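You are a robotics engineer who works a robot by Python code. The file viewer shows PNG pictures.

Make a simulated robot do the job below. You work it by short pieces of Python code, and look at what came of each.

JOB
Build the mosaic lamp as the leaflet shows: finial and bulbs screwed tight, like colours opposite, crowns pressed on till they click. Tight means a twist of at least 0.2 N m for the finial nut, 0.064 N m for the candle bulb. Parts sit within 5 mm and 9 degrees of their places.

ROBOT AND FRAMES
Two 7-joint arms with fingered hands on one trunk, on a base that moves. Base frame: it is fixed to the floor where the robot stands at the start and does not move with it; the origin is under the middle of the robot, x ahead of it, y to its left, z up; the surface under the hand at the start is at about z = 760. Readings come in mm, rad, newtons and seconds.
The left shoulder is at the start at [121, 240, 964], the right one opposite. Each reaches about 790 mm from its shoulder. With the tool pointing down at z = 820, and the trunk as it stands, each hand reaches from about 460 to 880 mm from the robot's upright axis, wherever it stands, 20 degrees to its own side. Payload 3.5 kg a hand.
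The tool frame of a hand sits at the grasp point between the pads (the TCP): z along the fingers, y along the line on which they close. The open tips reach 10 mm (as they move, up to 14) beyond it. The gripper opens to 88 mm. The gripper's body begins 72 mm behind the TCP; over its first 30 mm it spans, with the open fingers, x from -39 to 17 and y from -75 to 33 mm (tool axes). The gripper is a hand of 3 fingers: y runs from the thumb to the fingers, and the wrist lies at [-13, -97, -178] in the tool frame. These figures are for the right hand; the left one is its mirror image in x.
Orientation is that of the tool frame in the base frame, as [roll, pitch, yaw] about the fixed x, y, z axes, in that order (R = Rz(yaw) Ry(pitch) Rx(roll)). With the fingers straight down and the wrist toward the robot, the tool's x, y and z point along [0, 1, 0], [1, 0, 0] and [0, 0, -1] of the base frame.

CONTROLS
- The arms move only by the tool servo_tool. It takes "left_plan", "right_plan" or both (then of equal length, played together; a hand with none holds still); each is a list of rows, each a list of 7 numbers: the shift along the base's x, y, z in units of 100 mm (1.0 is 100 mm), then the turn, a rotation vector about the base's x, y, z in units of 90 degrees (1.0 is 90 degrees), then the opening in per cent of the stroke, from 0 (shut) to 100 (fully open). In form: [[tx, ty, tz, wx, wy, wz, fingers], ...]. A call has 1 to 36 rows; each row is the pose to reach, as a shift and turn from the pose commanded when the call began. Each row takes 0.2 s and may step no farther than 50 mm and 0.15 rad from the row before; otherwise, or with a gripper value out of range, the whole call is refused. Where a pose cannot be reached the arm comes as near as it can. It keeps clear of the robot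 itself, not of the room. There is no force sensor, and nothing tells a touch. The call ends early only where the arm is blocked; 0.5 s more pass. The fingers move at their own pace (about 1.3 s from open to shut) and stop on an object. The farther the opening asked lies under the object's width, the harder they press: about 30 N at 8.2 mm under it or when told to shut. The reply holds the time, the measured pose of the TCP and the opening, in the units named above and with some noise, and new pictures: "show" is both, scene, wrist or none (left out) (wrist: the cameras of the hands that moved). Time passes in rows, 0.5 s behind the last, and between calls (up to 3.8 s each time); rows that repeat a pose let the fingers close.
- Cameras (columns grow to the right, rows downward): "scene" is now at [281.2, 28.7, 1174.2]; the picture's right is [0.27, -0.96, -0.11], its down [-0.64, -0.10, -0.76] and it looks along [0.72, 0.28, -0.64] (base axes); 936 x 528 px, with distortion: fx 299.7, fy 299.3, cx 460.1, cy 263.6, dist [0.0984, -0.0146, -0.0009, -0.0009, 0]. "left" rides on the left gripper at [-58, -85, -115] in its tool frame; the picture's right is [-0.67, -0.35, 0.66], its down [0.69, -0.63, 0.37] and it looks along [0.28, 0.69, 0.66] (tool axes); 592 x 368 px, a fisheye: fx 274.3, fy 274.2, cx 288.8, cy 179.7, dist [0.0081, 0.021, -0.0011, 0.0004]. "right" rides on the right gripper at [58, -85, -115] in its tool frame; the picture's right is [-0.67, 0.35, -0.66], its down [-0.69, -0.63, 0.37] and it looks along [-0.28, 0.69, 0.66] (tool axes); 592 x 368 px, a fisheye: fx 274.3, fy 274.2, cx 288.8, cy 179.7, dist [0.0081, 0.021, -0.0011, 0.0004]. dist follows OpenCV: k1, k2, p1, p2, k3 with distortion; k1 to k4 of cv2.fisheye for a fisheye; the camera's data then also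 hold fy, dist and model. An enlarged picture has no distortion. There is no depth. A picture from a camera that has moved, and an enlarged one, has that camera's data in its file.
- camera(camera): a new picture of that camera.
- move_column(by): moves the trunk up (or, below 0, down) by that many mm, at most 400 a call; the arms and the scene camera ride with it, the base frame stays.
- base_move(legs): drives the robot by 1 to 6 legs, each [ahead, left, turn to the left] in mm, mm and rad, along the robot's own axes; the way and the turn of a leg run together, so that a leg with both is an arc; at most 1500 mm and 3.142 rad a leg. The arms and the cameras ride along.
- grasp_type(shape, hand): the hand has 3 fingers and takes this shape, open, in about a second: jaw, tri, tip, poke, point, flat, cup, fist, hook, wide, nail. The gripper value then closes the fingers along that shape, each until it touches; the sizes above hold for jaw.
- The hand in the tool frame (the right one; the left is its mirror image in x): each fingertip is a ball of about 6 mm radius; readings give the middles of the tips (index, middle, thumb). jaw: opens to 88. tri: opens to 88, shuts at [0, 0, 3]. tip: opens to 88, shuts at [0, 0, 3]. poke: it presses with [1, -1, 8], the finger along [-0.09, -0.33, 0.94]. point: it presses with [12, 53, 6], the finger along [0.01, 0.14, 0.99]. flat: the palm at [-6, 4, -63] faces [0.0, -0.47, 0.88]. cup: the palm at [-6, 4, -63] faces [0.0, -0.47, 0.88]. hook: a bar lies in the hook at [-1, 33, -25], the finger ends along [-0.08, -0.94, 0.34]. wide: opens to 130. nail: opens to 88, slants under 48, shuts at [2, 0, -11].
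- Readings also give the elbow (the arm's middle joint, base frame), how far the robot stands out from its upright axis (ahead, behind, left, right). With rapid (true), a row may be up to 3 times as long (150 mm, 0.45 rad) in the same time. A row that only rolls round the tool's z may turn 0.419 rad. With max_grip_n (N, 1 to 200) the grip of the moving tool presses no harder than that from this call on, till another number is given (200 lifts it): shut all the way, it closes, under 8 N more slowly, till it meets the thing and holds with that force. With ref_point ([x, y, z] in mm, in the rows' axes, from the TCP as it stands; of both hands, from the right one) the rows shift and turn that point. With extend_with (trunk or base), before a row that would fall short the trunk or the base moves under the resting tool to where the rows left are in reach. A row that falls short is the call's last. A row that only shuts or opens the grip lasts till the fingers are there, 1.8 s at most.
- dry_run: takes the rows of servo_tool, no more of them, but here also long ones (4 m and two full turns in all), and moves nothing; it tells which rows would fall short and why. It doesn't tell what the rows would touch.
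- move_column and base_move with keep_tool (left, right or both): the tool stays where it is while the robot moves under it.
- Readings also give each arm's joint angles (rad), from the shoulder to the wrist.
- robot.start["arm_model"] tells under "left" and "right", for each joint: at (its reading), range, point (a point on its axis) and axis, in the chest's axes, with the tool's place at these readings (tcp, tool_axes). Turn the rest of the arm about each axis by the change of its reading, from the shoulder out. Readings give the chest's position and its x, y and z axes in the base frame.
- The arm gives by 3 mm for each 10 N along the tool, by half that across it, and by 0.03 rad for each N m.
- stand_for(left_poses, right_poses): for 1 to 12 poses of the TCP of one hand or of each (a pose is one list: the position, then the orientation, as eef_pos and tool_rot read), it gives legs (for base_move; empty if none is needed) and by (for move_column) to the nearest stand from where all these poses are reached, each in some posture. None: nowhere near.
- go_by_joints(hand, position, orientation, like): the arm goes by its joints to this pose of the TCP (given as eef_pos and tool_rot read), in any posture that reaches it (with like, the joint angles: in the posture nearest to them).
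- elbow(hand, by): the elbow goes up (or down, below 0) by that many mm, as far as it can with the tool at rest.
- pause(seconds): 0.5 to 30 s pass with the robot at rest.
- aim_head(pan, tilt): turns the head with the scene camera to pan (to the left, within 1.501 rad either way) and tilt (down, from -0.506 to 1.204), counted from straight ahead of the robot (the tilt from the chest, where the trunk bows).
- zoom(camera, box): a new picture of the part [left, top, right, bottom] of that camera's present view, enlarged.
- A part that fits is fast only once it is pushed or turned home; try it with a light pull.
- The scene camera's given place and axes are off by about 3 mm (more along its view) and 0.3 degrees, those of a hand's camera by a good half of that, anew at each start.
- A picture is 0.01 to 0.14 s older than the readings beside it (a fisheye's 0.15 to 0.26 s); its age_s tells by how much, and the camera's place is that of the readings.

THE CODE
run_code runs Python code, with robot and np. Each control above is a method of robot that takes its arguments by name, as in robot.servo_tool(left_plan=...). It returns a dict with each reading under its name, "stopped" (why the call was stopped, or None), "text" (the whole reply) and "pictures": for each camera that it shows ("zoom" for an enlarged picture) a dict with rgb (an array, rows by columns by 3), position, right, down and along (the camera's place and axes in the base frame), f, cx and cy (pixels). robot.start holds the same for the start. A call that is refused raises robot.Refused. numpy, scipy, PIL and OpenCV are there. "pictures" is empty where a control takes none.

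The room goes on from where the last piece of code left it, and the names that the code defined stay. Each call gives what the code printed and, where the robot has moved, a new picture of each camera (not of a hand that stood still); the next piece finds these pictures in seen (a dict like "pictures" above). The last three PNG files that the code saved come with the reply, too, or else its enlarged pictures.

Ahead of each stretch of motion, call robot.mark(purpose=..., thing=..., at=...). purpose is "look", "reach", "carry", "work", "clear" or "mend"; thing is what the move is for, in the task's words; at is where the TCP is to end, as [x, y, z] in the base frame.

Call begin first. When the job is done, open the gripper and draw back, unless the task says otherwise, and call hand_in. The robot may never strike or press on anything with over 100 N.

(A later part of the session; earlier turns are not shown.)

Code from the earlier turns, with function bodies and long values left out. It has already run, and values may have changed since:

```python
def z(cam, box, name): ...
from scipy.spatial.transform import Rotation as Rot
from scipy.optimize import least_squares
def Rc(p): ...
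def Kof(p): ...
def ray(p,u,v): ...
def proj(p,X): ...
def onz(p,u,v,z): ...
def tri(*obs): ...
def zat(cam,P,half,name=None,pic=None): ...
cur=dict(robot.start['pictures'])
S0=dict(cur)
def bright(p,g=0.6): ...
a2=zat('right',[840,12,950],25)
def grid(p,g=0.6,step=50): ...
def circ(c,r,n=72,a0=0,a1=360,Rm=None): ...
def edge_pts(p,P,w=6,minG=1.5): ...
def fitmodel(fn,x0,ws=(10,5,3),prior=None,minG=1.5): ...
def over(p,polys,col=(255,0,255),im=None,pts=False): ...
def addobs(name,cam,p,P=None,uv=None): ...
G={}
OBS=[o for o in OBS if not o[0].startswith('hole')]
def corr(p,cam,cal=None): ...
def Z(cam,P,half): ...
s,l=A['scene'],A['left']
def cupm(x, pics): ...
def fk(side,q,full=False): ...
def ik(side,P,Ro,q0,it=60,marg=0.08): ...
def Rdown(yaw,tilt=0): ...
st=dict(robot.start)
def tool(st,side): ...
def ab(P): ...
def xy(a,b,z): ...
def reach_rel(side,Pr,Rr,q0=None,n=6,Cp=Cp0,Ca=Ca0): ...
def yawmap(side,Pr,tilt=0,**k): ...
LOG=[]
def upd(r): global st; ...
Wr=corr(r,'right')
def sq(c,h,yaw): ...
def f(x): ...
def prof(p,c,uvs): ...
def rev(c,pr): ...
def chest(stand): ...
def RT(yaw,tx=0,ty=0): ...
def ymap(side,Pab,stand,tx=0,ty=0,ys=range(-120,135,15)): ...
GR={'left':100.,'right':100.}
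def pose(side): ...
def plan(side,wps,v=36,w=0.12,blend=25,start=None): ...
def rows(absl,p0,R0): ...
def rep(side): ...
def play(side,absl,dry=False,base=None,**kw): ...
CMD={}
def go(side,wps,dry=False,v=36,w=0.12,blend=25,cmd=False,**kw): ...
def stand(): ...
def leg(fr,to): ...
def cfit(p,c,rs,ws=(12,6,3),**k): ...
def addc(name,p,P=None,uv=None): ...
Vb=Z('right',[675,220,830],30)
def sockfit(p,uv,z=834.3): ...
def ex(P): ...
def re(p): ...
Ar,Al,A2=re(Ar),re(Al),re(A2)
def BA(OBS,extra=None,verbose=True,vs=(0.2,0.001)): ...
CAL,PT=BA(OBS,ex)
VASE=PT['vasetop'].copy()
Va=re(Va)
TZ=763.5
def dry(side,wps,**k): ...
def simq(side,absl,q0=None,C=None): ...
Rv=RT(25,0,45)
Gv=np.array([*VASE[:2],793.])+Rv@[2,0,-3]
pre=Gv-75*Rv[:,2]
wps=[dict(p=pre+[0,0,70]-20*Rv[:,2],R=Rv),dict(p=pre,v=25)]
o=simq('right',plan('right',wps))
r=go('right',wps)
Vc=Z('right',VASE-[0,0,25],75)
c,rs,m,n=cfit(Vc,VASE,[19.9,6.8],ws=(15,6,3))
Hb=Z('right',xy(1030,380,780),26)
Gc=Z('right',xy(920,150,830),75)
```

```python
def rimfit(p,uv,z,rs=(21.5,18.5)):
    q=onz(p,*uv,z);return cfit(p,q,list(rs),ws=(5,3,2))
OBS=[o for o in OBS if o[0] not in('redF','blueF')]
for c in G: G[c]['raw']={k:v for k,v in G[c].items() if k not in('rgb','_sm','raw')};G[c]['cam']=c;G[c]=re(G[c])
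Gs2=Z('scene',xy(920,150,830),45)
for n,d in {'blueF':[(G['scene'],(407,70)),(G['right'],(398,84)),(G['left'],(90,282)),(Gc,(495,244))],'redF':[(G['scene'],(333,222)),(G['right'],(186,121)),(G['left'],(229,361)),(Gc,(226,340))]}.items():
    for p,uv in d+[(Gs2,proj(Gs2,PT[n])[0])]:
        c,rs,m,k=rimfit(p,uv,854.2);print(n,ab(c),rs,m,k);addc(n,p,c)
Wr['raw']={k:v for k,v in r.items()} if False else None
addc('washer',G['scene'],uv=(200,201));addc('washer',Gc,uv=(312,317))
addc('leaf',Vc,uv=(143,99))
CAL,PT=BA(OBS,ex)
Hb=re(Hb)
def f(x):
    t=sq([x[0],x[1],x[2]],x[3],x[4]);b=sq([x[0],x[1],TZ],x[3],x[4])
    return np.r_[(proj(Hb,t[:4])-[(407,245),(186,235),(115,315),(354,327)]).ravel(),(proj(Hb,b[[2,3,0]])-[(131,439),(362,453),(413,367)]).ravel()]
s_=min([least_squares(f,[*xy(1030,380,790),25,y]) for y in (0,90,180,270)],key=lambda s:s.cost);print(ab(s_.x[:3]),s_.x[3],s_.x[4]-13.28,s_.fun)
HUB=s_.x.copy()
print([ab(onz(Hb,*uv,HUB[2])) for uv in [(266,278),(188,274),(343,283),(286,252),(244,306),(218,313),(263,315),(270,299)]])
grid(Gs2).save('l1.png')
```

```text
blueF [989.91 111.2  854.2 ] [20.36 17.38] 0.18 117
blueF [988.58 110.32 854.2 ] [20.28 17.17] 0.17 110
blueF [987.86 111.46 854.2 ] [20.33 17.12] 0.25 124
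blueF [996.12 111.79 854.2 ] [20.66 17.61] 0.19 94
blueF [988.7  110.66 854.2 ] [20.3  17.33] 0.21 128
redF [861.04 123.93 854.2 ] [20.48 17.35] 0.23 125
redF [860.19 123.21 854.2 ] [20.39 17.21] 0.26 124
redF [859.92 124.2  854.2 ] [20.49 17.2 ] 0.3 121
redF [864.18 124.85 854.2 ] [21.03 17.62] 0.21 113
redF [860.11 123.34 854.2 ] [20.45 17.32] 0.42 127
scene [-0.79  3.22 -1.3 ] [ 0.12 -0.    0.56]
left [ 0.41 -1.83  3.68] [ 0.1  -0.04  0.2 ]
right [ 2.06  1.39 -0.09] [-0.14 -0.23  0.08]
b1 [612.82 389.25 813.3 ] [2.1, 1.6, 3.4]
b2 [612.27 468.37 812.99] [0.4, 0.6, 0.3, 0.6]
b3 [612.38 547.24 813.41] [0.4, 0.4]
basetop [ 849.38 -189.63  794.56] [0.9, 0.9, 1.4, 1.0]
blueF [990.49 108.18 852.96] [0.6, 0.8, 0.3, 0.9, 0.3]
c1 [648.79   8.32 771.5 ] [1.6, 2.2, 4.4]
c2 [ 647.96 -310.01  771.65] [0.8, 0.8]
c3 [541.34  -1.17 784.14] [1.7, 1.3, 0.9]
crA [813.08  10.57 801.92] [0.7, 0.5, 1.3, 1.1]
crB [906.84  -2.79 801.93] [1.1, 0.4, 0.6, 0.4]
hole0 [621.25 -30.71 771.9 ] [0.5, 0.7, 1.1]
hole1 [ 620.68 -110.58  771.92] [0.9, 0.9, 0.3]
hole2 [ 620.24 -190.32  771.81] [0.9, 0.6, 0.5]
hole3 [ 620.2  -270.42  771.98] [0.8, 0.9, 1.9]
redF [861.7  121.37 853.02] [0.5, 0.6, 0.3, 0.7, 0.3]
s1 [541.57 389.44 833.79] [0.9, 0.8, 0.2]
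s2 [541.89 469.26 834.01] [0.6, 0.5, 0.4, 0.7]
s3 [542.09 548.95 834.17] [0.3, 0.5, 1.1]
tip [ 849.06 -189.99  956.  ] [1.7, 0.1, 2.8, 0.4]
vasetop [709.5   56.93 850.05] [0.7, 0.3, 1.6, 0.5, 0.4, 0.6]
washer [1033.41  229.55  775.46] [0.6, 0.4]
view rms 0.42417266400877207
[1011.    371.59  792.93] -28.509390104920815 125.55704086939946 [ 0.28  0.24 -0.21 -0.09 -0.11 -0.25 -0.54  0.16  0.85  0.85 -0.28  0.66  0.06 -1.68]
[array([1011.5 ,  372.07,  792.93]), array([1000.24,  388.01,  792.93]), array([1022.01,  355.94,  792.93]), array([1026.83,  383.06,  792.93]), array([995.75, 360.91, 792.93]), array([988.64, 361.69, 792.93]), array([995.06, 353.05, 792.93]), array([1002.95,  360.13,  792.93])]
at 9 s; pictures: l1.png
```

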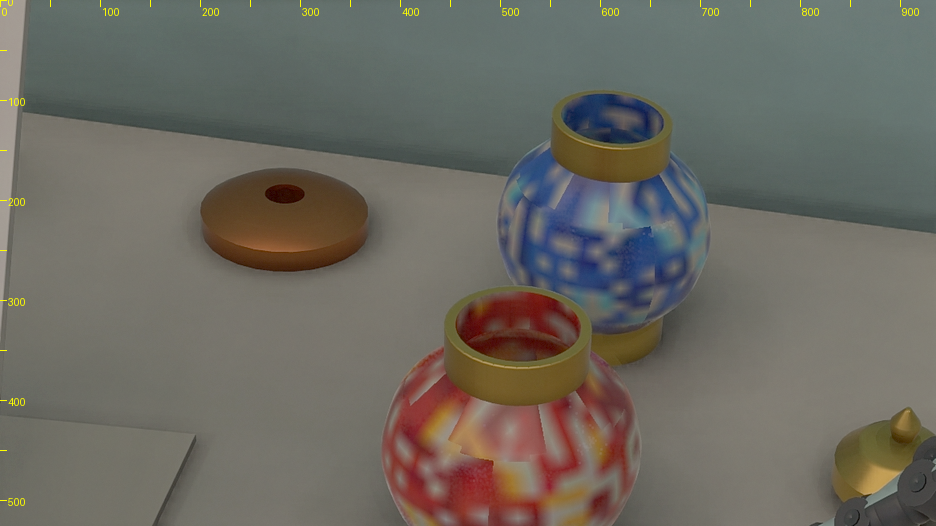

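```python
TZ=762.0;VASE=PT['vasetop'].copy()
Gv=np.array([*VASE[:2],TZ+30])+Rv@[2,0,-3]
robot.mark(purpose='reach',thing='vase',at=list(map(float,Gv)))
pl=plan('right',[dict(p=Gv,R=Rv,g=88,v=20)]);pl+=[(Gv,Rv,88),(Gv,Rv,0)]
r=play('right',pl,max_grip_n=15);print(st['right_fingertips'])
```

```text
right t 12.9 ab [709.71  56.28 795.2 ] yaw 25.1 tilt [ 0.09 44.92  0.06] w 46.9 elb [ 613.61 -360.9  1040.1 ] q [ 1.43  1.84 -1.41  2.36 -2.63  0.3  -1.16]
[[5.6, 27.1, 2.7], [-9.9, 29.3, 2.7], [-0.6, -31.1, 2.7]]
at 13 s; pictures: scene, right
```

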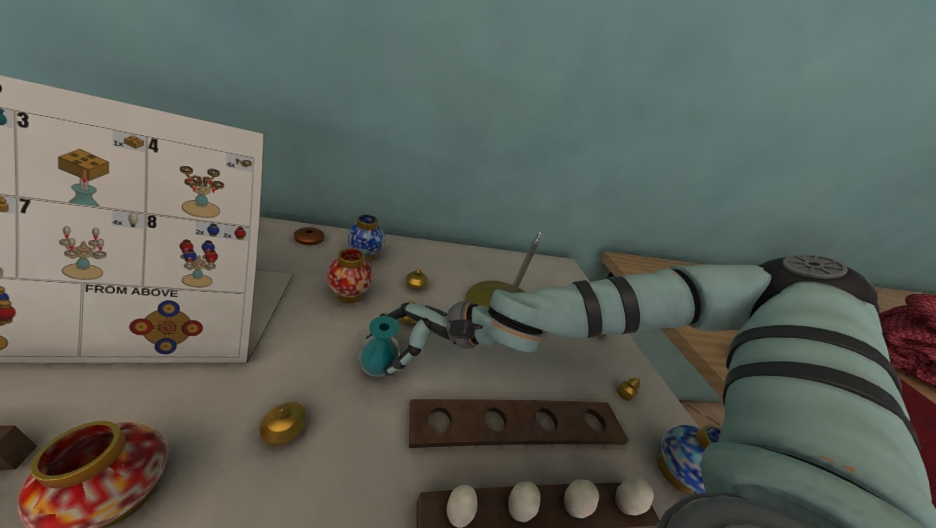

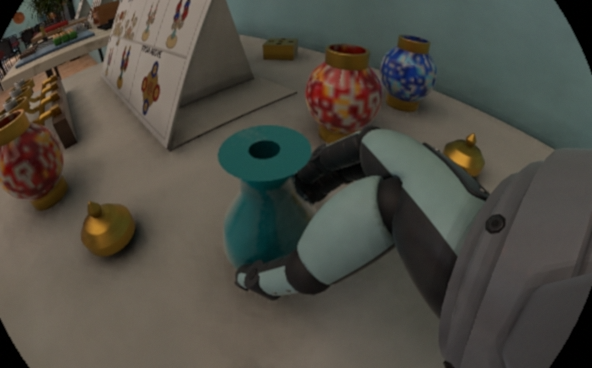

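```python
cur.update(seen)
Vd=Z('right',VASE-[0,0,30],105);Ve=Z('scene',VASE-[0,0,40],45)
P,Rt=pose('right');tips=[[P+Rt@np.array(f)] for f in st['right_fingertips']]
for p in (Vd,Ve):
    c,rs,m,n=cfit(p,VASE,[19.9,6.8],ws=(15,6,3));print(ab(c),rs,m,n)
pr=[(20,VASE[2]),(11.5,836),(29,792),(17,TZ)]
over(Vd,rev(VASE,pr)+tips).save('l1.png');over(Ve,rev(VASE,pr)+tips).save('l2.png')
print([ab(t[0]) for t in tips])
```

```text
[707.25  53.96 850.05] [19.18  5.16] 0.66 68
[708.39  56.45 850.05] [19.92  6.82] 0.02 141
[array([731.77,  73.08, 797.21]), array([738.4 ,  64.07, 786.26]), array([680.91,  44.44, 792.9 ])]
at 13 s; pictures: l1.png, l2.png
```

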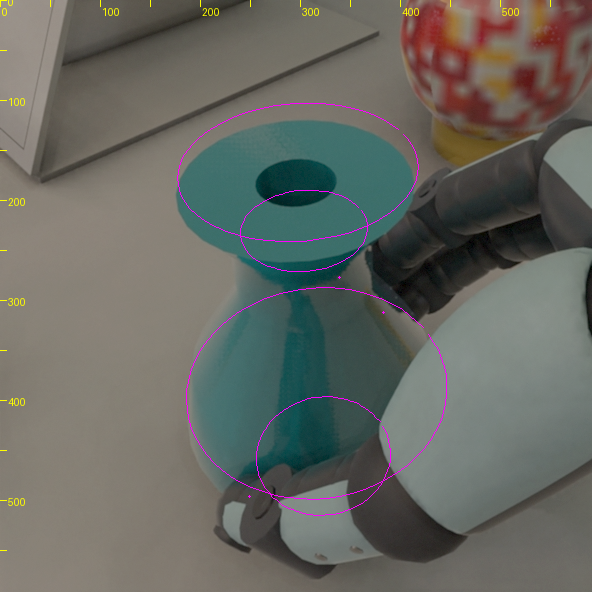

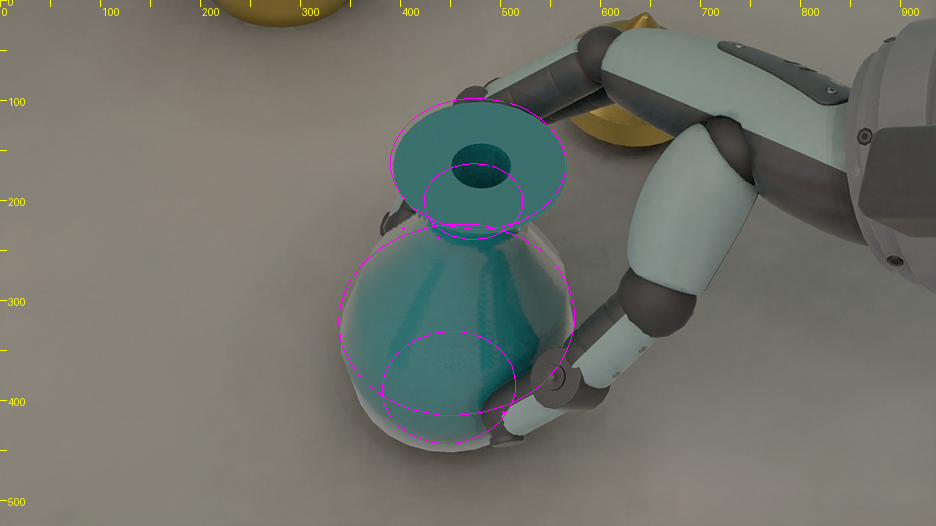

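```python
def rimmodel(x,pics,rs):
    Rm=Rot.from_rotvec([x[3],x[4],0]).as_matrix();return [(p,circ(x[:3],r,Rm=Rm)) for p in pics for r in rs]
q=onz(Vd,296,183,VASE[2]);print(ab(q),tri((Vd,296,183),(Ve,481,166)),ab(tri((Vd,296,183),(Ve,481,166))[0]))
for p,q0 in ((Vd,q),(Ve,VASE),(re(Vc),VASE)):
    x,m,n=fitmodel(lambda x:rimmodel(x,[p],[20,6.85]),[*q0,0,0],ws=(12,6,3));print(ab(x[:3]),np.degrees(x[3:]),m,n)
for p in (re(Va),re(Vb)):
    x,m,n=fitmodel(lambda x:rimmodel(x,[p],[20,6.85]),[*VASE,0,0],ws=(12,6,3));print(ab(x[:3]),np.degrees(x[3:]),m,n)
Gd=Z('right',xy(920,150,830),75);over(Gd,[[P] for P in PT.values()]).save('l1.png')
He=Z('right',xy(1011,372,780),26);over(He,[sq(HUB[:3],HUB[3],HUB[4])]).save('l2.png')
```

```text
[705.61  53.08 850.05] (array([676.95, 217.67, 847.75]), [1.0, 1.0]) [708.85  56.35 847.75]
[708.39  56.74 847.04] [0.21 0.22] 0.21036082929036348 143
[710.69  56.37 847.41] [ 0.17 -0.62] 0.014487100162438952 141
[709.58  56.95 850.01] [0.13 0.08] 0.21242933325639485 144
[711.42  56.68 847.79] [ 0.28 -0.21] 0.019689789649072264 144
[710.56  56.05 847.73] [-0.08  0.1 ] 0.23509585743255645 142
at 13 s; pictures: l1.png, l2.png
```

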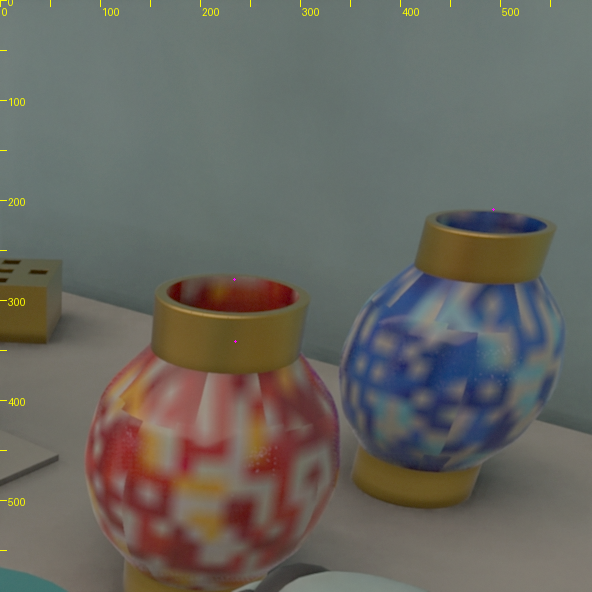

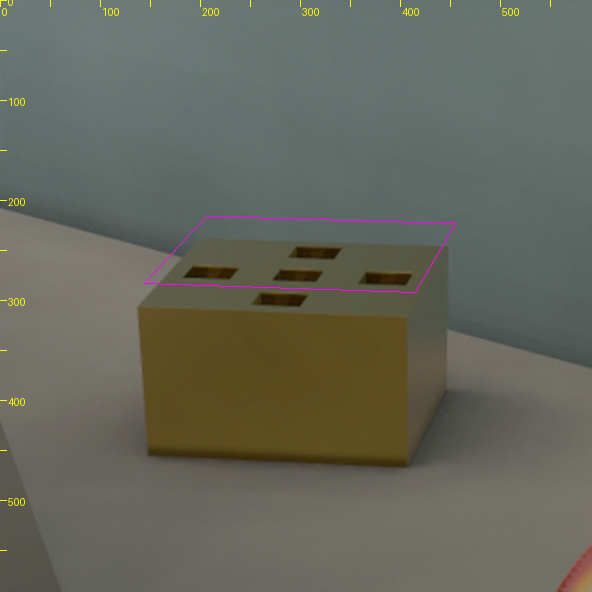

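```python
CP={'right':np.array([58,-85,-115.]),'left':np.array([-58,-85,-115.])}
for s_i,p in ((LOG[-2],Vc),(LOG[-1],Vd),(robot.start,a2)):
    P,Rt=tool(s_i,'right');raw=p.get('raw',p);print(P,Rt.T@(np.array(raw['position'])-P),(Rt.T@Rc(raw)).ravel()*100,raw.get('age_s'),s_i['chest position'])
print(seen['right']['position'],seen['right']['age_s'],pre)
p=robot.camera(camera='right')['pictures']['right'];print(p['position'],p['age_s'])
```

```text
[711.2 175.4 852.2] [  57.62  -85.44 -116.43] [-66.95 -68.6  -28.51  34.95 -62.94  69.41 -65.55  36.5   66.11] 0.22 [227.5, 79.0, 979.2]
[677.8 217.8 795.2] [  56.61  -85.31 -114.29] [-67.08 -68.5  -28.42  34.97 -63.01  69.34 -65.41  36.58  66.21] 0.215 [227.5, 79.2, 979.2]
[ 549.9  -60.9 1061.9] [  56.49  -83.79 -115.2 ] [-67.07 -68.5  -28.41  34.87 -62.95  69.45 -65.47  36.67  66.11] 0.216 [85.7, 0.3, 979.0]
[636.2 133.1 916.2] 0.215 [709.39 177.92 849.57]
[636.2 133.1 916.2] 0.215
at 13 s; pictures: none, as the robot has not moved
```

```python
for s_i,p,sd in ((robot.start,a2,'right'),(LOG[2],Vb,'right'),(LOG[-2],Vc,'right'),(LOG[-1],Vd,'right'),(robot.start,l,'left'),(LOG[2],Al,'left')):
    P,Rt=tool(s_i,sd);raw=p.get('raw',p);d=np.array(raw['position'])-P-Rt@CP[sd]
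    Cp,Ca=np.array(s_i['chest position']),Rot.from_matrix(np.array(s_i['chest axes']).T).as_matrix();pf,Rf=fk(sd,s_i[sd+'_joint angles'])
    print(sd,s_i['time'],'cam-err world',d,'tool',Rt.T@d,'| reading-FK',P-(Cp+Ca@pf),np.degrees(Rot.from_matrix(Rt@(Ca@Rf).T).as_rotvec()),'| cam-FK',np.array(raw['position'])-(Cp+Ca@(pf+Rf@CP[sd])))
```

```text
right 0.0 cam-err world [ 1.21 -1.51  0.2 ] tool [-1.51  1.21 -0.2 ] | reading-FK [ 4.07  2.68 -4.59] [-0.14  0.37 -0.11] | cam-FK [ 6.13  1.61 -3.99]
right 5.6 cam-err world [ 0.73 -0.8   1.87] tool [-1.08 -0.04 -1.87] | reading-FK [ 1.81  3.67 -3.96] [-0.22  0.22 -0.05] | cam-FK [ 2.97  3.41 -1.63]
right 9.1 cam-err world [ 0.44 -1.28  0.75] tool [-0.38 -0.44 -1.43] | reading-FK [ 1.11  3.97 -3.93] [-0.2   0.08 -0.  ] | cam-FK [ 1.72  3.12 -2.82]
right 12.9 cam-err world [ 0.05 -0.57 -1.48] tool [-1.39 -0.31  0.71] | reading-FK [ 1.13  3.13 -3.46] [-0.24  0.12 -0.05] | cam-FK [ 1.36  3.11 -4.5 ]
left 0.0 cam-err world [-0.52  0.76  1.07] tool [ 0.76 -0.52 -1.06] | reading-FK [ 4.01  2.3  -3.33] [ 0.15  0.18 -0.03] | cam-FK [ 3.82  2.8  -2.15]
left 5.6 cam-err world [ 1.16 -0.12  0.95] tool [-0.89  0.75 -0.95] | reading-FK [ 2.37  2.77 -2.63] [-0.14  0.16 -0.02] | cam-FK [ 3.81  2.93 -1.38]
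at 13 s; pictures: none, as the robot has not moved
```

```python
P,Rt=pose('right');TIP=PT['tip'].copy()
vt=np.array([*xy(708.5,56.7,848.8)]);v_in=Rt.T@(vt-P);print(v_in)
Rp=RT(0,0,45);VH=87.5
tgt=TIP+[0,0,14+VH]-Rp@v_in
robot.mark(purpose='carry',thing='vase',at=list(map(float,tgt-[0,0,175])))
wps=[dict(p=P+[0,0,50],v=20),dict(p=xy(765,-30,1000),R=RT(14,0,45)),dict(p=tgt,R=Rp,v=30)]
print(dry('right',wps))
r=go('right',wps,show='wrist');pa=r['pictures']['right'];print(ab(tgt),pa['position'],pa['age_s'])
```

```text
[ 38.48  -0.97 -37.32]
every row is in reach [16 rows]
right t 17.1 ab [ 848.45 -190.39 1003.1 ] yaw -0.4 tilt [-0.32 45.21 -0.23] w 46.9 elb [ 482.79 -423.22 1072.7 ] q [ 1.87  2.35 -1.4   1.81 -1.12  0.92 -2.78]
[ 850.03 -190.81 1003.9 ] [ 794.6  -49.9 1125.9] 0.244
at 17 s; pictures: scene, right
```

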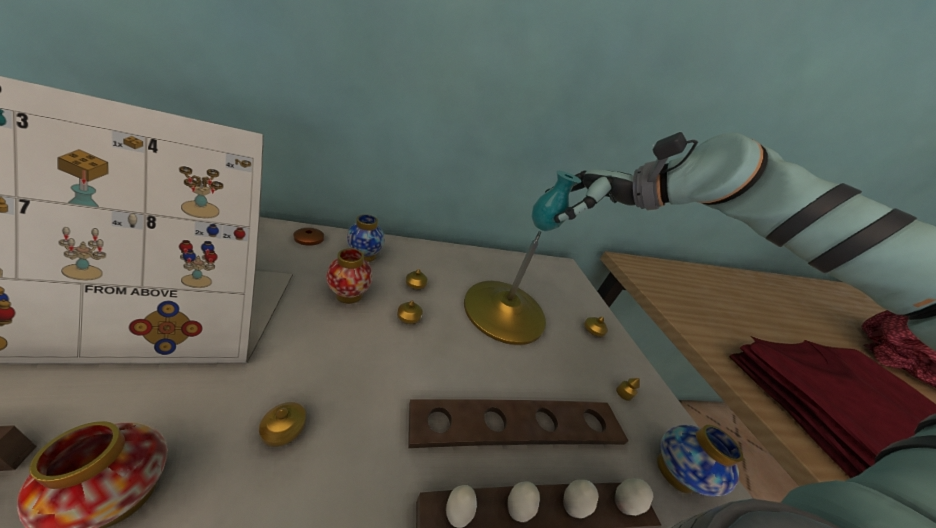

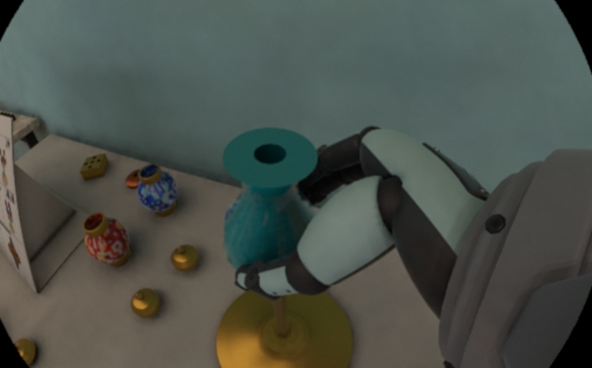

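```python
cur.update(seen);print(seen['right']['position'],seen['right']['age_s'])
P,Rt=pose('right');print(Rt.T@(np.array(seen['right']['position'])-P))
vt=P+Rt@v_in
W1=Z('right',vt-[0,0,25],85);W2=Z('scene',vt-[0,0,60],45);W3=Z('right',PT['basetop'],45)
q=proj(W1,vt)[0];o,d=ray(corr(cur['right'],'right'),269,154);q0=o+d*np.linalg.norm(vt-o)
x,m,n=fitmodel(lambda x:rimmodel(x,[W1],[19.9,6.81]),[*q0,0,0],ws=(12,6,3));print(ab(x[:3]),np.degrees(x[3:]),m,n)
def axis_of(x): return Rot.from_rotvec([x[3],x[4],0]).apply([0,0,1])
bot=x[:3]-VH*axis_of(x);print('bottom',ab(bot),'tip',ab(TIP))
def revx(x,pr):
    Rm=Rot.from_rotvec([x[3],x[4],0]).as_matrix();return [circ(x[:3]+Rm@[0,0,z],r,Rm=Rm) for r,z in pr]
vpr=[(19.9,0),(11.5,-14),(28.3,-60),(17,-VH)]
over(W1,revx(x,vpr)+[[TIP]]).save('l1.png');over(W2,revx(x,vpr)+[[TIP]]).save('l2.png')
over(W3,[circ(PT['basetop'],23.8),np.array([PT['basetop'],TIP])]).save('l3.png')
```

```text
[ 794.6  -49.9 1125.9] 0.244
[  58.31  -85.81 -116.04]
[ 845.15 -193.24 1056.92] [3.52 0.11] 0.22783998044266257 142
bottom [ 846.21 -187.96  969.58] tip [ 849.06 -189.99  956.  ]
at 17 s; pictures: l1.png, l2.png, l3.png
```

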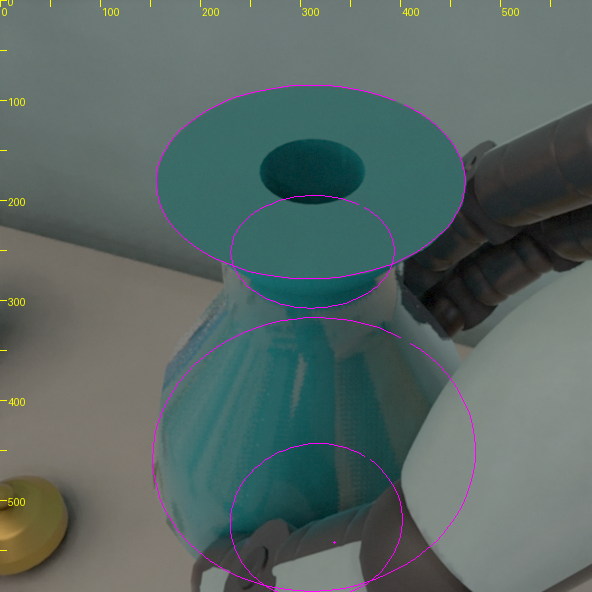

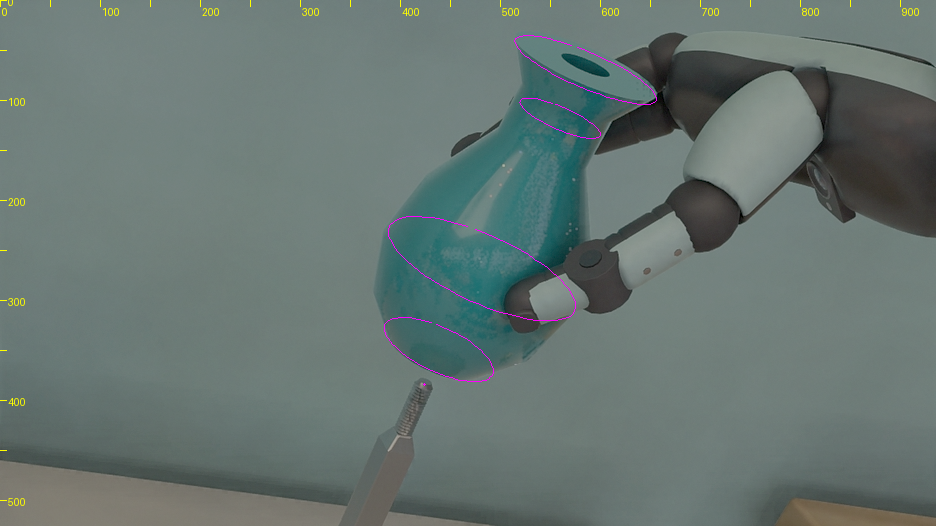

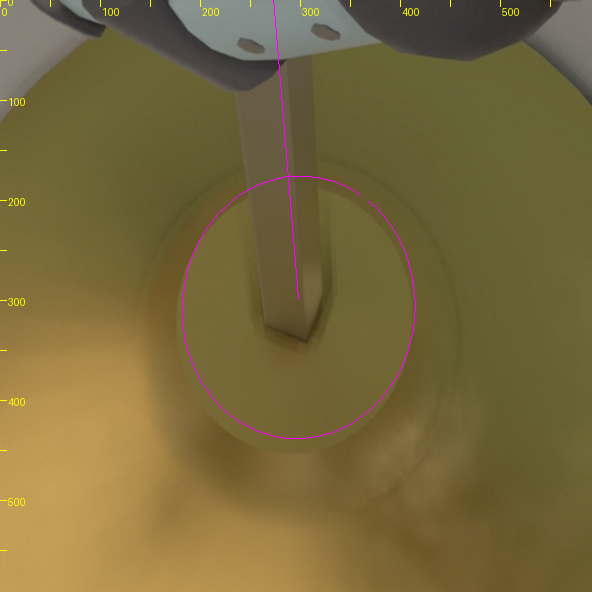

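```python
def fresh(*cams):
    for c in cams: cur[c]=robot.camera(camera=c)['pictures'][c]
MS={'right':[],'left':[]}
def camerr(side):
    P,Rt=pose(side);p=cur[side];m=Rt.T@(np.array(p['position'])-P);MS[side].append((m,Rt.T@Rc(p)));return m
upd(robot.pause(seconds=0.5));rep('right');fresh('right','scene');print(camerr('right'))
W1=Z('right',vt-[0,0,25],85);W2=Z('scene',vt-[0,0,60],45);W3=Z('right',PT['basetop'],45)
x,m,n=fitmodel(lambda x:rimmodel(x,[W1],[19.9,6.81]),x,ws=(12,6,3));print(ab(x[:3]),np.degrees(x[3:]),m,n)
bot=x[:3]-VH*axis_of(x);print('bottom',ab(bot),'tip',ab(TIP))
x2,m,n=fitmodel(lambda x:rimmodel(x,[W2],[19.9,6.81]),x,ws=(6,3));print('scene',ab(x2[:3]),np.degrees(x2[3:]),m,n)
c,rs,m,n=cfit(W3,PT['basetop'],[23.8],ws=(20,10,4));print(ab(c),rs,m,n)
over(W2,revx(x,vpr)+[[TIP]]).save('l2.png')
over(W3,[circ(c,rs[0]),np.array([c,c+[0,0,160]])]).save('l3.png')
```

```text
right t 17.6 ab [ 848.45 -190.39 1003.  ] yaw -0.4 tilt [-0.32 45.21 -0.23] w 46.9 elb [ 482.79 -423.22 1072.7 ] q [ 1.87  2.35 -1.4   1.81 -1.12  0.92 -2.78]
[  58.36  -85.71 -116.13]
[ 845.2  -193.25 1056.9 ] [3.55 0.12] 0.23067981169602325 142
bottom [ 846.26 -187.93  969.57] tip [ 849.06 -189.99  956.  ]
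scene [ 846.18 -193.06 1057.72] [ 3.56 -0.09] 0.1756676211321176 142
[ 847.52 -189.96  794.56] [23.92] 0.05 65
at 18 s; pictures: scene, l2.png, l3.png
```

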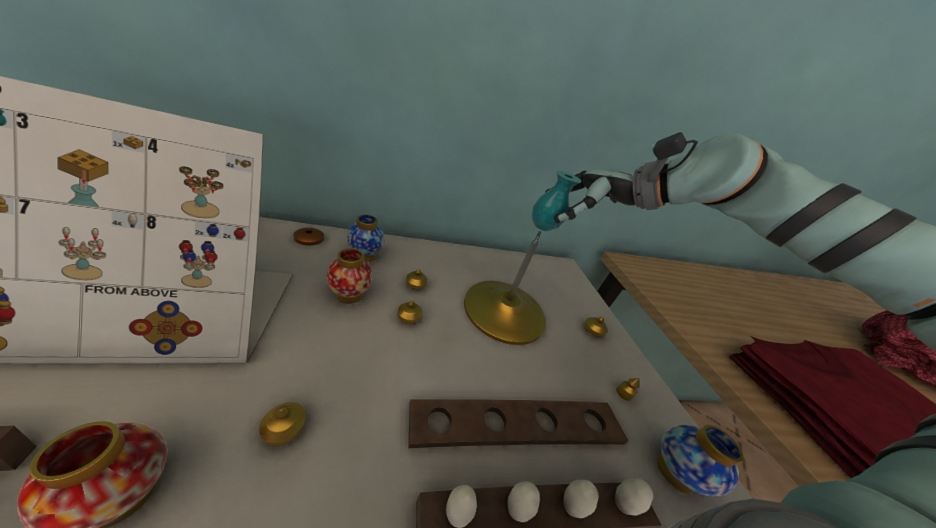

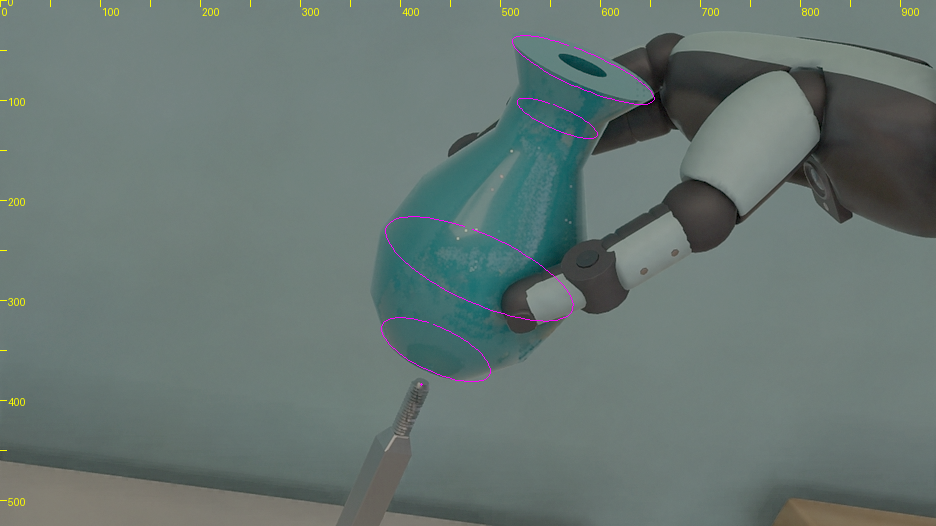

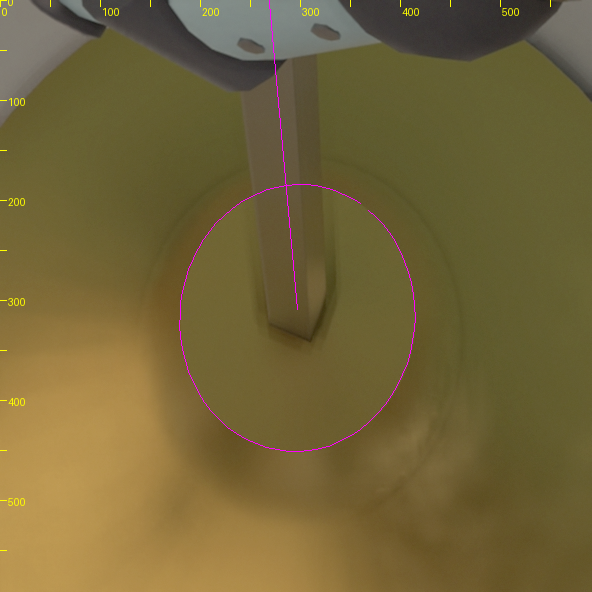

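```python
addc('basetop',W3,c)
def rel(side,steps,v=10,w=0.06,g=None,**kw):
    """steps: list of (dp, rotvec_deg, pivot) cumulative from the commanded pose"""
    p0,R0=CMD[side];wps=[]
    for s in steps:
        dp=np.array(s[0],float);dR=Rot.from_rotvec(np.radians(s[1])).as_matrix() if len(s)>1 and s[1] is not None else np.eye(3)
        pv=np.array(s[2],float) if len(s)>2 and s[2] is not None else p0
        wp=dict(p=pv+dR@(p0-pv)+dp,R=dR@R0)
        if len(s)>3: wp.update(s[3])
        wps.append(wp)
    return go(side,wps,v=v,w=w,cmd=True,**kw)
d=c-bot;d[2]=0;print(ab(d))
piv=bot+(CMD['right'][0]-pose('right')[0]);rv=[-np.degrees(x[3]),-np.degrees(x[4]),0]
robot.mark(purpose='carry',thing='vase',at=list(map(float,CMD['right'][0]-[0,0,175])))
r=rel('right',[(d+[0,0,-6],rv,piv,dict(n=2)),(d+[0,0,-50],rv,piv)],v=8)
```

```text
[ 1.25 -2.03  0.  ]
right t 19.8 ab [ 849.33 -188.85  955.6 ] yaw -0.4 tilt [ 0.72 41.48  0.48] w 46.9 elb [ 484.08 -421.26 1073.7 ] q [ 1.82  2.34 -1.48  1.87 -1.13  0.79 -2.77]
at 20 s; pictures: scene, right
```

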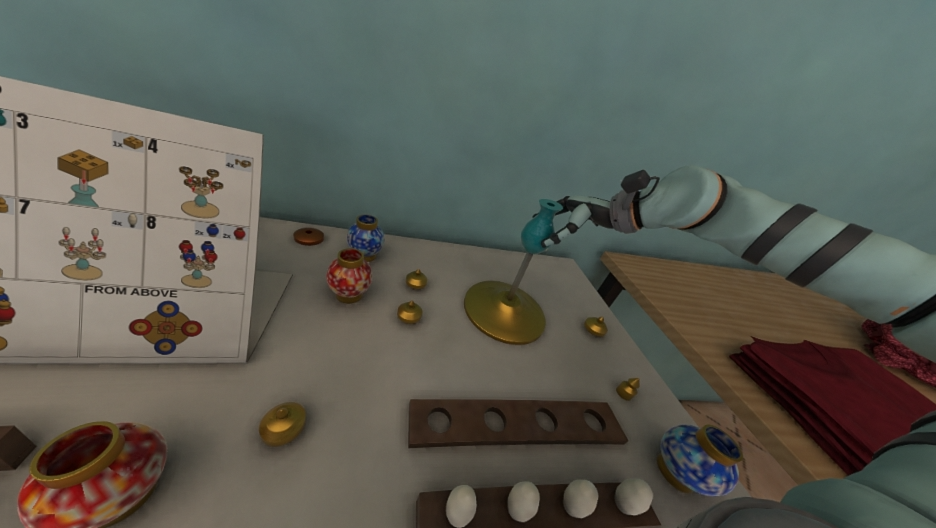

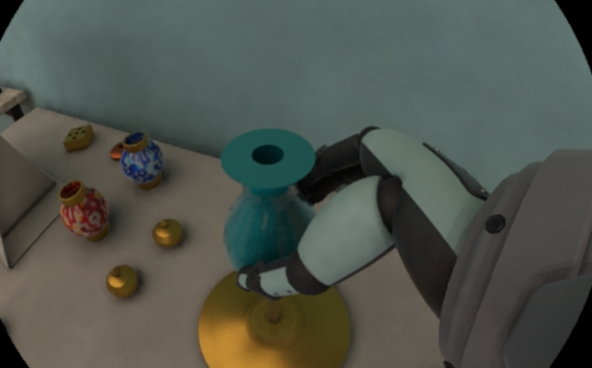

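```python
cur.update(seen);print(camerr('right'))
x0=np.r_[c[:2],1007,0,0]
W1=Z('right',x0[:3]-[0,0,25],85);W3=Z('right',PT['basetop'],45)
x,m,n=fitmodel(lambda x:rimmodel(x,[W1],[19.9,6.81]),x0,ws=(15,8,3));print(ab(x[:3]),np.degrees(x[3:]),m,n)
bot=x[:3]-VH*axis_of(x);print('bottom',ab(bot))
c2,rs,m,n=cfit(W3,c,[23.8],ws=(15,8,4));print(ab(c2),rs,m,n);addc('basetop',W3,c2)
Hf=Z('right',xy(1011,372,780),22);grid(Hf).save('l1.png')
```

```text
[  57.66  -83.36 -116.16]
[ 843.42 -192.03 1012.46] [4.94 2.63] 0.7952878636752982 49
bottom [ 841.25 -183.77  925.38]
[ 848.96 -189.89  794.56] [23.88] 0.04 68
at 20 s; pictures: l1.png
```

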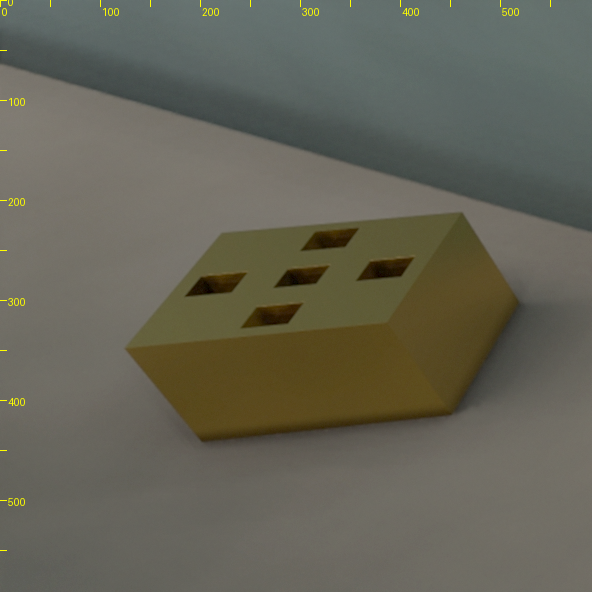

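```python
o,d=ray(corr(cur['right'],'right'),267,155);q0=o+d*(1009-o[2])/d[2]
x,m,n=fitmodel(lambda x:rimmodel(x,[W1],[19.9,6.81]),[*q0,0,0],ws=(20,10,6,3));print(ab(x[:3]),np.degrees(x[3:]),m,n)
bot=x[:3]-VH*axis_of(x);print('bottom',ab(bot))
addc('hub',Hf,uv=(302,276));addc('hub',Hb,uv=(266,278));addc('hub',He,uv=(298,275))
W2=Z('scene',x[:3]-[0,0,60],45);over(W2,revx(x,vpr)+[[TIP]]).save('l2.png')
```

```text
[ 849.06 -187.73 1009.14] [-1.14 -0.83] 0.2456422115740955 142
bottom [ 849.9  -189.72  921.67]
at 20 s; pictures: l2.png
```

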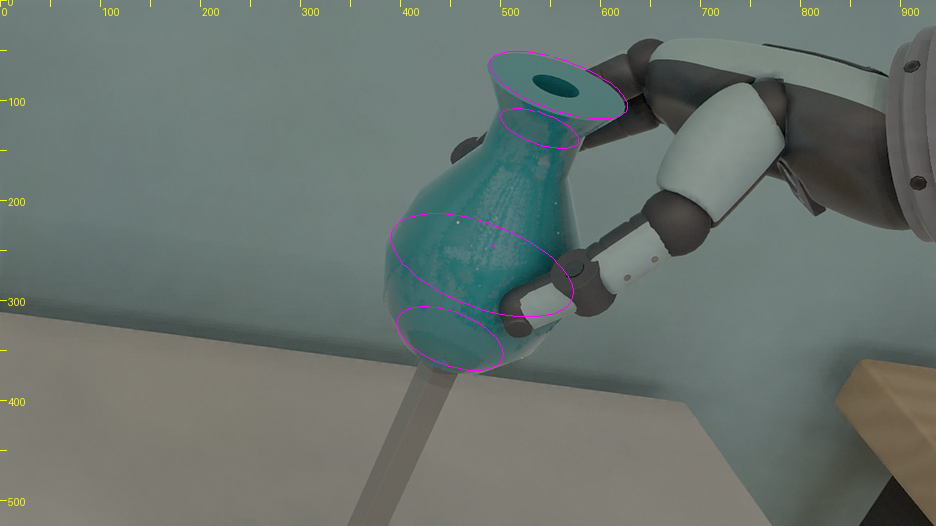

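```python
piv=bot+(CMD['right'][0]-pose('right')[0]);rv=[0.9,0.6,0]
d=xy(-0.4,0,0)
r=rel('right',[(d+[0,0,-20],rv,piv,dict(v=10)),(d+[0,0,-115],rv,piv,dict(v=14)),(d+[0,0,-125],rv,piv,dict(v=6))])
cur.update(r['pictures'])
```

```text
right t 22.4 ab [ 850.41 -189.93  830.2 ] yaw -0.3 tilt [ 1.18 42.46  0.8 ] w 46.7 elb [ 501.74 -426.97 1051.6 ] q [ 1.95  2.28 -1.96  1.91 -0.93  0.41 -2.94]
at 22 s; pictures: scene, right
```

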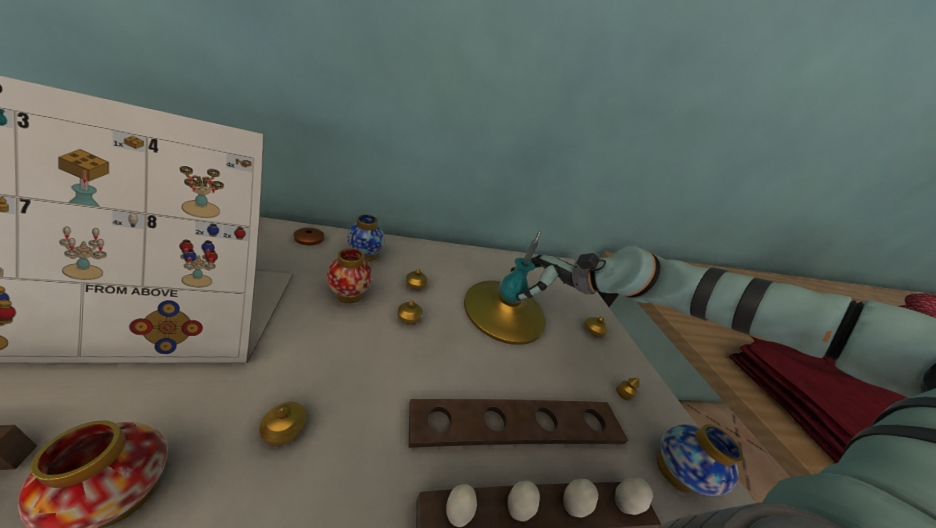

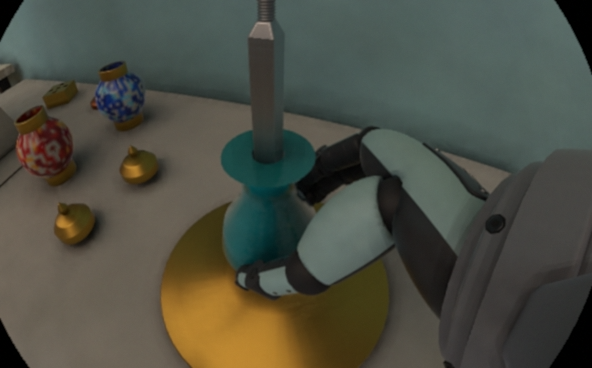

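```python
cur.update(seen);print(camerr('right'))
Rz_=Z('right',np.r_[TIP[:2],925],60);grid(Rz_).save('l1.png')
Lf=Z('right',xy(900,300,800),45);grid(Lf).save('l2.png')
cv=corr(Vd['raw'],'right');cvf=dict(corr(S0['right'],'right'));cvf.update(position=cv['position'],right=cv['right'],down=cv['down'],along=cv['along'])
print([ab(onz(cvf,*uv,TZ+2)) for uv in [(243,107),(297,92),(170,149)]])
cv=corr(Vc['raw'],'right');cvf2=dict(cvf);cvf2.update(position=cv['position'],right=cv['right'],down=cv['down'],along=cv['along'])
print([ab(onz(cvf2,*uv,TZ+2)) for uv in [(229,105),(262,122),(153,177)]])
Hg=Z('right',xy(1011,372,780),22);grid(Hg).save('l3.png')
```

```text
[  58.61  -84.04 -115.86]
[array([818.33, 235.98, 764.  ]), array([894.83, 218.65, 764.  ]), array([712.55, 221.62, 764.  ])]
[array([896.41, 312.07, 764.  ]), array([897.16, 222.29, 764.  ]), array([716.14, 225.21, 764.  ])]
at 22 s; pictures: l1.png, l2.png, l3.png
```

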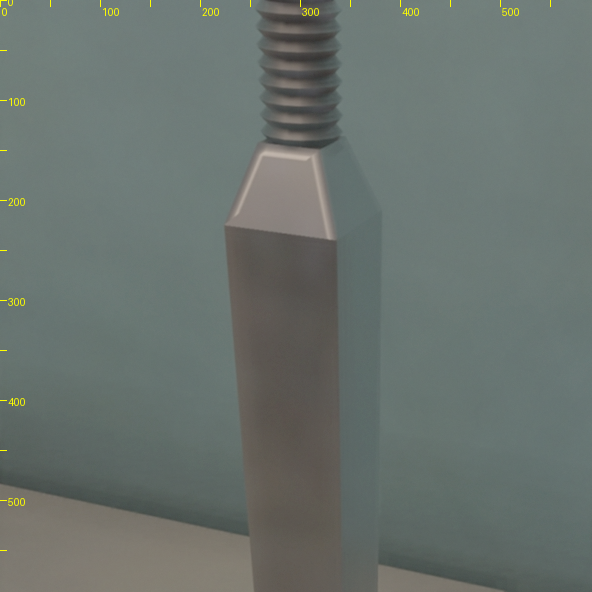

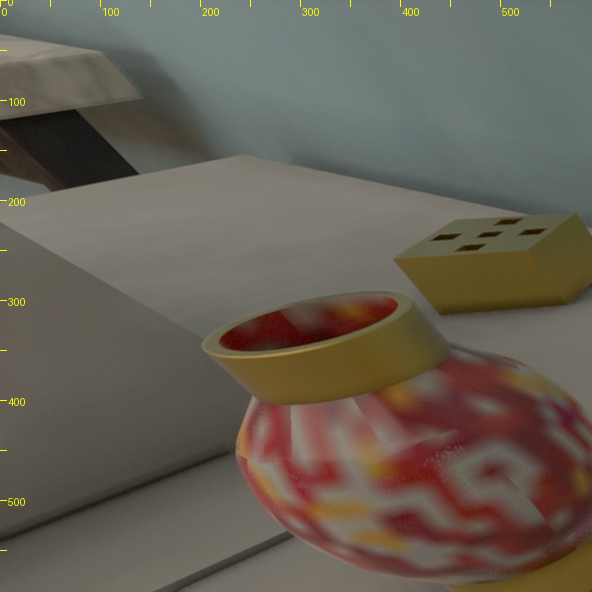

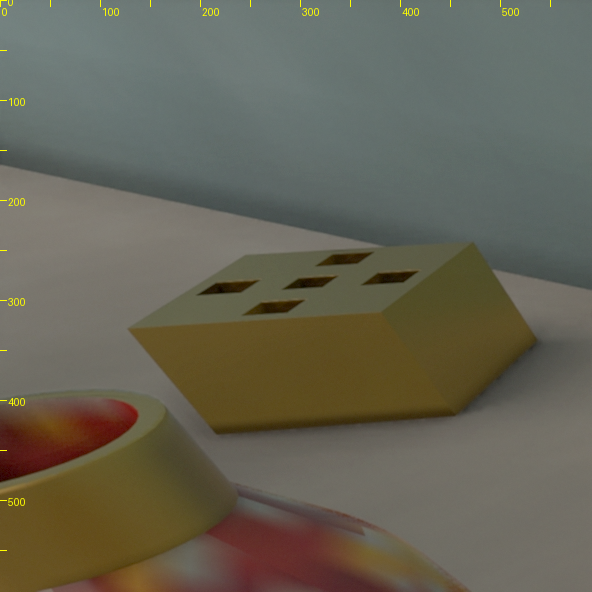

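```python
def f(x):
    c=sq([x[0],x[1],x[2]],4.5,x[3]);c2=sq([x[0],x[1],x[5]],x[4],x[3])
    return np.r_[(proj(Rz_,c[[1,2,3]])-[(225,225),(336,239),(381,211)]).ravel(),(proj(Rz_,c2[[1,2,3]])-[(262,143),(320,149),(346,137)]).ravel()]
s_=least_squares(f,[*TIP[:2],934,14,2.4,939]);print(ab(s_.x[:3]),s_.x[3]-13.28,s_.x[4:],s_.fun)
addc('hub',Hg,uv=(310,282))
CAL,PT=BA(OBS,ex,vs=(0.9,0.001))
def segd(A,B,pts):
    d=B-A;t=np.clip((pts-A)@d/(d@d),0,1);return np.linalg.norm(pts-(A+t[:,None]*d),axis=1).min()
LEAF=np.array([xy(707+153*t,b,765+260*t) for t in np.linspace(0,1,25) for b in np.arange(222,640,15)]+[xy(896-50*t,b,765+240*t) for t in np.linspace(0,1,20) for b in np.arange(305,560,15)])
def cyl(c,r,z0,z1): return np.array([[c[0]+r*np.cos(t),c[1]+r*np.sin(t),z] for t in np.arange(0,6.28,.5) for z in np.linspace(z0,z1,5)])
def clear(side,absl,sim,pts):
    m=[1e9]*4
    for (p,R_,g),(q,ok,J) in zip(absl,sim):
        sx=1 if side=='right' else -1
        m[0]=min(m[0],segd(J[1],J[3],pts)-55);m[1]=min(m[1],segd(J[3],J[5],pts)-48)
        m[2]=min(m[2],segd(J[5],p+R_@[-12*sx,-35,-90],pts)-45);m[3]=min(m[3],np.linalg.norm(pts-(p+R_@[58*sx,-85,-115]),axis=1).min()-25)
    return np.round(m)
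GLOBES=np.vstack([np.vstack([cyl(PT[k],21,835,853),cyl(PT[k],41,795,820)]) for k in('redF','blueF')])
HUBP=np.r_[PT['hub'][:2],778]
for stnd in [(195,130,55),(195,80,60),(195,130,65),(195,180,60),(195,60,70)]:
  for ty in (30,42):
    Rh=RT(35.5,0,ty);C=chest(stnd)
    s0=(xy(860,100,1000),Rh,100)
    # posture after the drive: from the present one
    Cn=chest(stand());T=lambda p,R_:(Cn[0]+Cn[1]@C[1].T@(p-C[0]),Cn[1]@C[1].T@R_)
    pp,RR=T(*s0[:2]);P,Rt=pose('right')
    pl0=plan('right',[dict(p=P-70*Rt[:,2]),dict(p=pp,R=RR)]);o0=simq('right',pl0)
    pl=plan('right',[dict(p=HUBP-110*Rh[:,2]+[0,0,40]),dict(p=HUBP-50*Rh[:,2]),dict(p=HUBP)],start=s0);o=simq('right',pl,o0[-1][0],C)
    print(stnd,ty,all(x[1] for x in o0),all(x[1] for x in o),'leaf',clear('right',pl,o,LEAF),'globes',clear('right',pl,o,GLOBES),o[-1][0],ab(o[-1][2][3]))
```

```text
[ 851.12 -189.07  933.09] -0.9975161312292045 [  2.32 938.17] [ 1.48 -0.3   0.32  1.05  1.1  -0.92 -1.09 -0.29 -0.68  0.56 -1.01 -0.18]
scene [-1.55  2.93 -1.41] [ 0.11 -0.03  0.41]
left [ 0.29 -0.53  3.14] [ 0.05 -0.04  0.08]
right [ 0.91  0.25 -0.03] [-0.08 -0.21 -0.02]
b1 [612.11 390.02 812.45] [2.1, 1.6, 3.2]
b2 [611.44 469.3  811.98] [0.4, 0.7, 0.2, 0.6]
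b3 [611.43 548.35 812.26] [0.3, 0.3]
basetop [ 849.59 -188.43  794.82] [0.9, 1.0, 1.1, 0.8, 0.3, 0.2]
blueF [989.43 109.7  853.03] [0.4, 0.4, 0.3, 0.4, 0.2]
c1 [648.28   9.04 771.98] [1.4, 2.1, 4.2]
c2 [ 648.41 -309.17  772.17] [0.7, 0.7]
c3 [540.94  -0.63 784.68] [1.4, 1.1, 0.6]
crA [812.63  11.7  802.14] [0.7, 0.6, 1.2, 1.0]
crB [906.34  -1.47 802.14] [0.9, 0.5, 0.4, 0.4]
hole0 [620.87 -29.99 772.38] [0.5, 0.7, 0.9]
hole1 [ 620.52 -109.82  772.42] [0.9, 0.9, 0.5]
hole2 [ 620.31 -189.56  772.32] [0.8, 0.7, 0.5]
hole3 [ 620.49 -269.7   772.48] [0.6, 0.7, 1.9]
hub [1014.44  379.32  789.89] [0.3, 0.6, 0.4, 0.1]
redF [860.83 122.58 853.05] [0.3, 0.3, 0.5, 0.1, 0.2]
s1 [540.78 390.12 832.84] [0.8, 0.6, 0.5]
s2 [540.96 470.07 832.97] [0.7, 0.6, 0.5, 0.9]
s3 [541.   549.91 833.03] [0.4, 0.6, 0.9]
tip [ 849.35 -188.58  956.31] [1.6, 0.4, 3.3, 0.4]
vasetop [709.17  57.93 850.16] [1.0, 0.5, 1.3, 0.4, 0.4, 0.3]
washer [1032.43  230.92  775.51] [0.4, 0.3]
view rms 0.4979558752420601
(195, 130, 55) 30 False False leaf [133.  55.  69.  53.] globes [ 79.  27.  77. 172.] [ 0.81  1.43 -0.35  1.15 -1.73  0.92 -2.96] [761.39  37.45 929.82]
(195, 130, 55) 42 False False leaf [145.  78.  82.  71.] globes [ 85.  12.  42. 146.] [ 0.7   1.43 -0.28  1.12 -1.49  0.81 -2.96] [756.77  24.27 921.73]
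(195, 80, 60) 30 False False leaf [132.  53.  73.  53.] globes [ 79.  30.  79. 172.] [ 0.84  1.45 -0.41  1.09 -1.68  0.89 -2.96] [768.22  38.28 936.24]
(195, 80, 60) 42 False False leaf [143.  82.  88.  71.] globes [ 69.  -6.  38. 146.] [ 0.64  1.3   0.02  1.06 -1.8   0.97 -2.96] [757.05  23.95 888.9 ]
(195, 130, 65) 30 False False leaf [123.   4.  58.  53.] globes [ 96.  43.  86. 172.] [ 0.16  1.58  0.1   1.19 -1.49  0.78 -2.97] [754.69  53.2  960.24]
(195, 130, 65) 42 False False leaf [134.   5.  53.  71.] globes [168.  79.  94. 146.] [ 2.21  1.97 -2.36  1.41 -0.85  0.37 -2.97] [ 746.32   68.35 1049.28]
(195, 180, 60) 30 False False leaf [152.  15.  33.  53.] globes [147.  62.  90. 172.] [ 2.85  2.43 -2.41  1.6  -1.81  0.93 -2.97] [700.17   4.49 951.73]
(195, 180, 60) 42 False False leaf [133.  -1.  49.  71.] globes [171.  80.  95. 146.] [ 2.26  1.95 -2.39  1.46 -0.89  0.37 -2.97] [ 740.29   74.66 1050.5 ]
(195, 60, 70) 30 False False leaf [124.  16.  62.  53.] globes [ 69.  20.  87. 172.] [ 0.32  1.42  0.23  1.12 -1.86  0.98 -2.97] [758.4   46.25 916.53]
(195, 60, 70) 42 False False leaf [139.  15.  64.  71.] globes [ 84.  13.  46. 146.] [ 0.2   1.47  0.16  1.06 -1.43  0.78 -2.97] [756.9   31.53 927.63]
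at 22 s; pictures: none, as the robot has not moved
```

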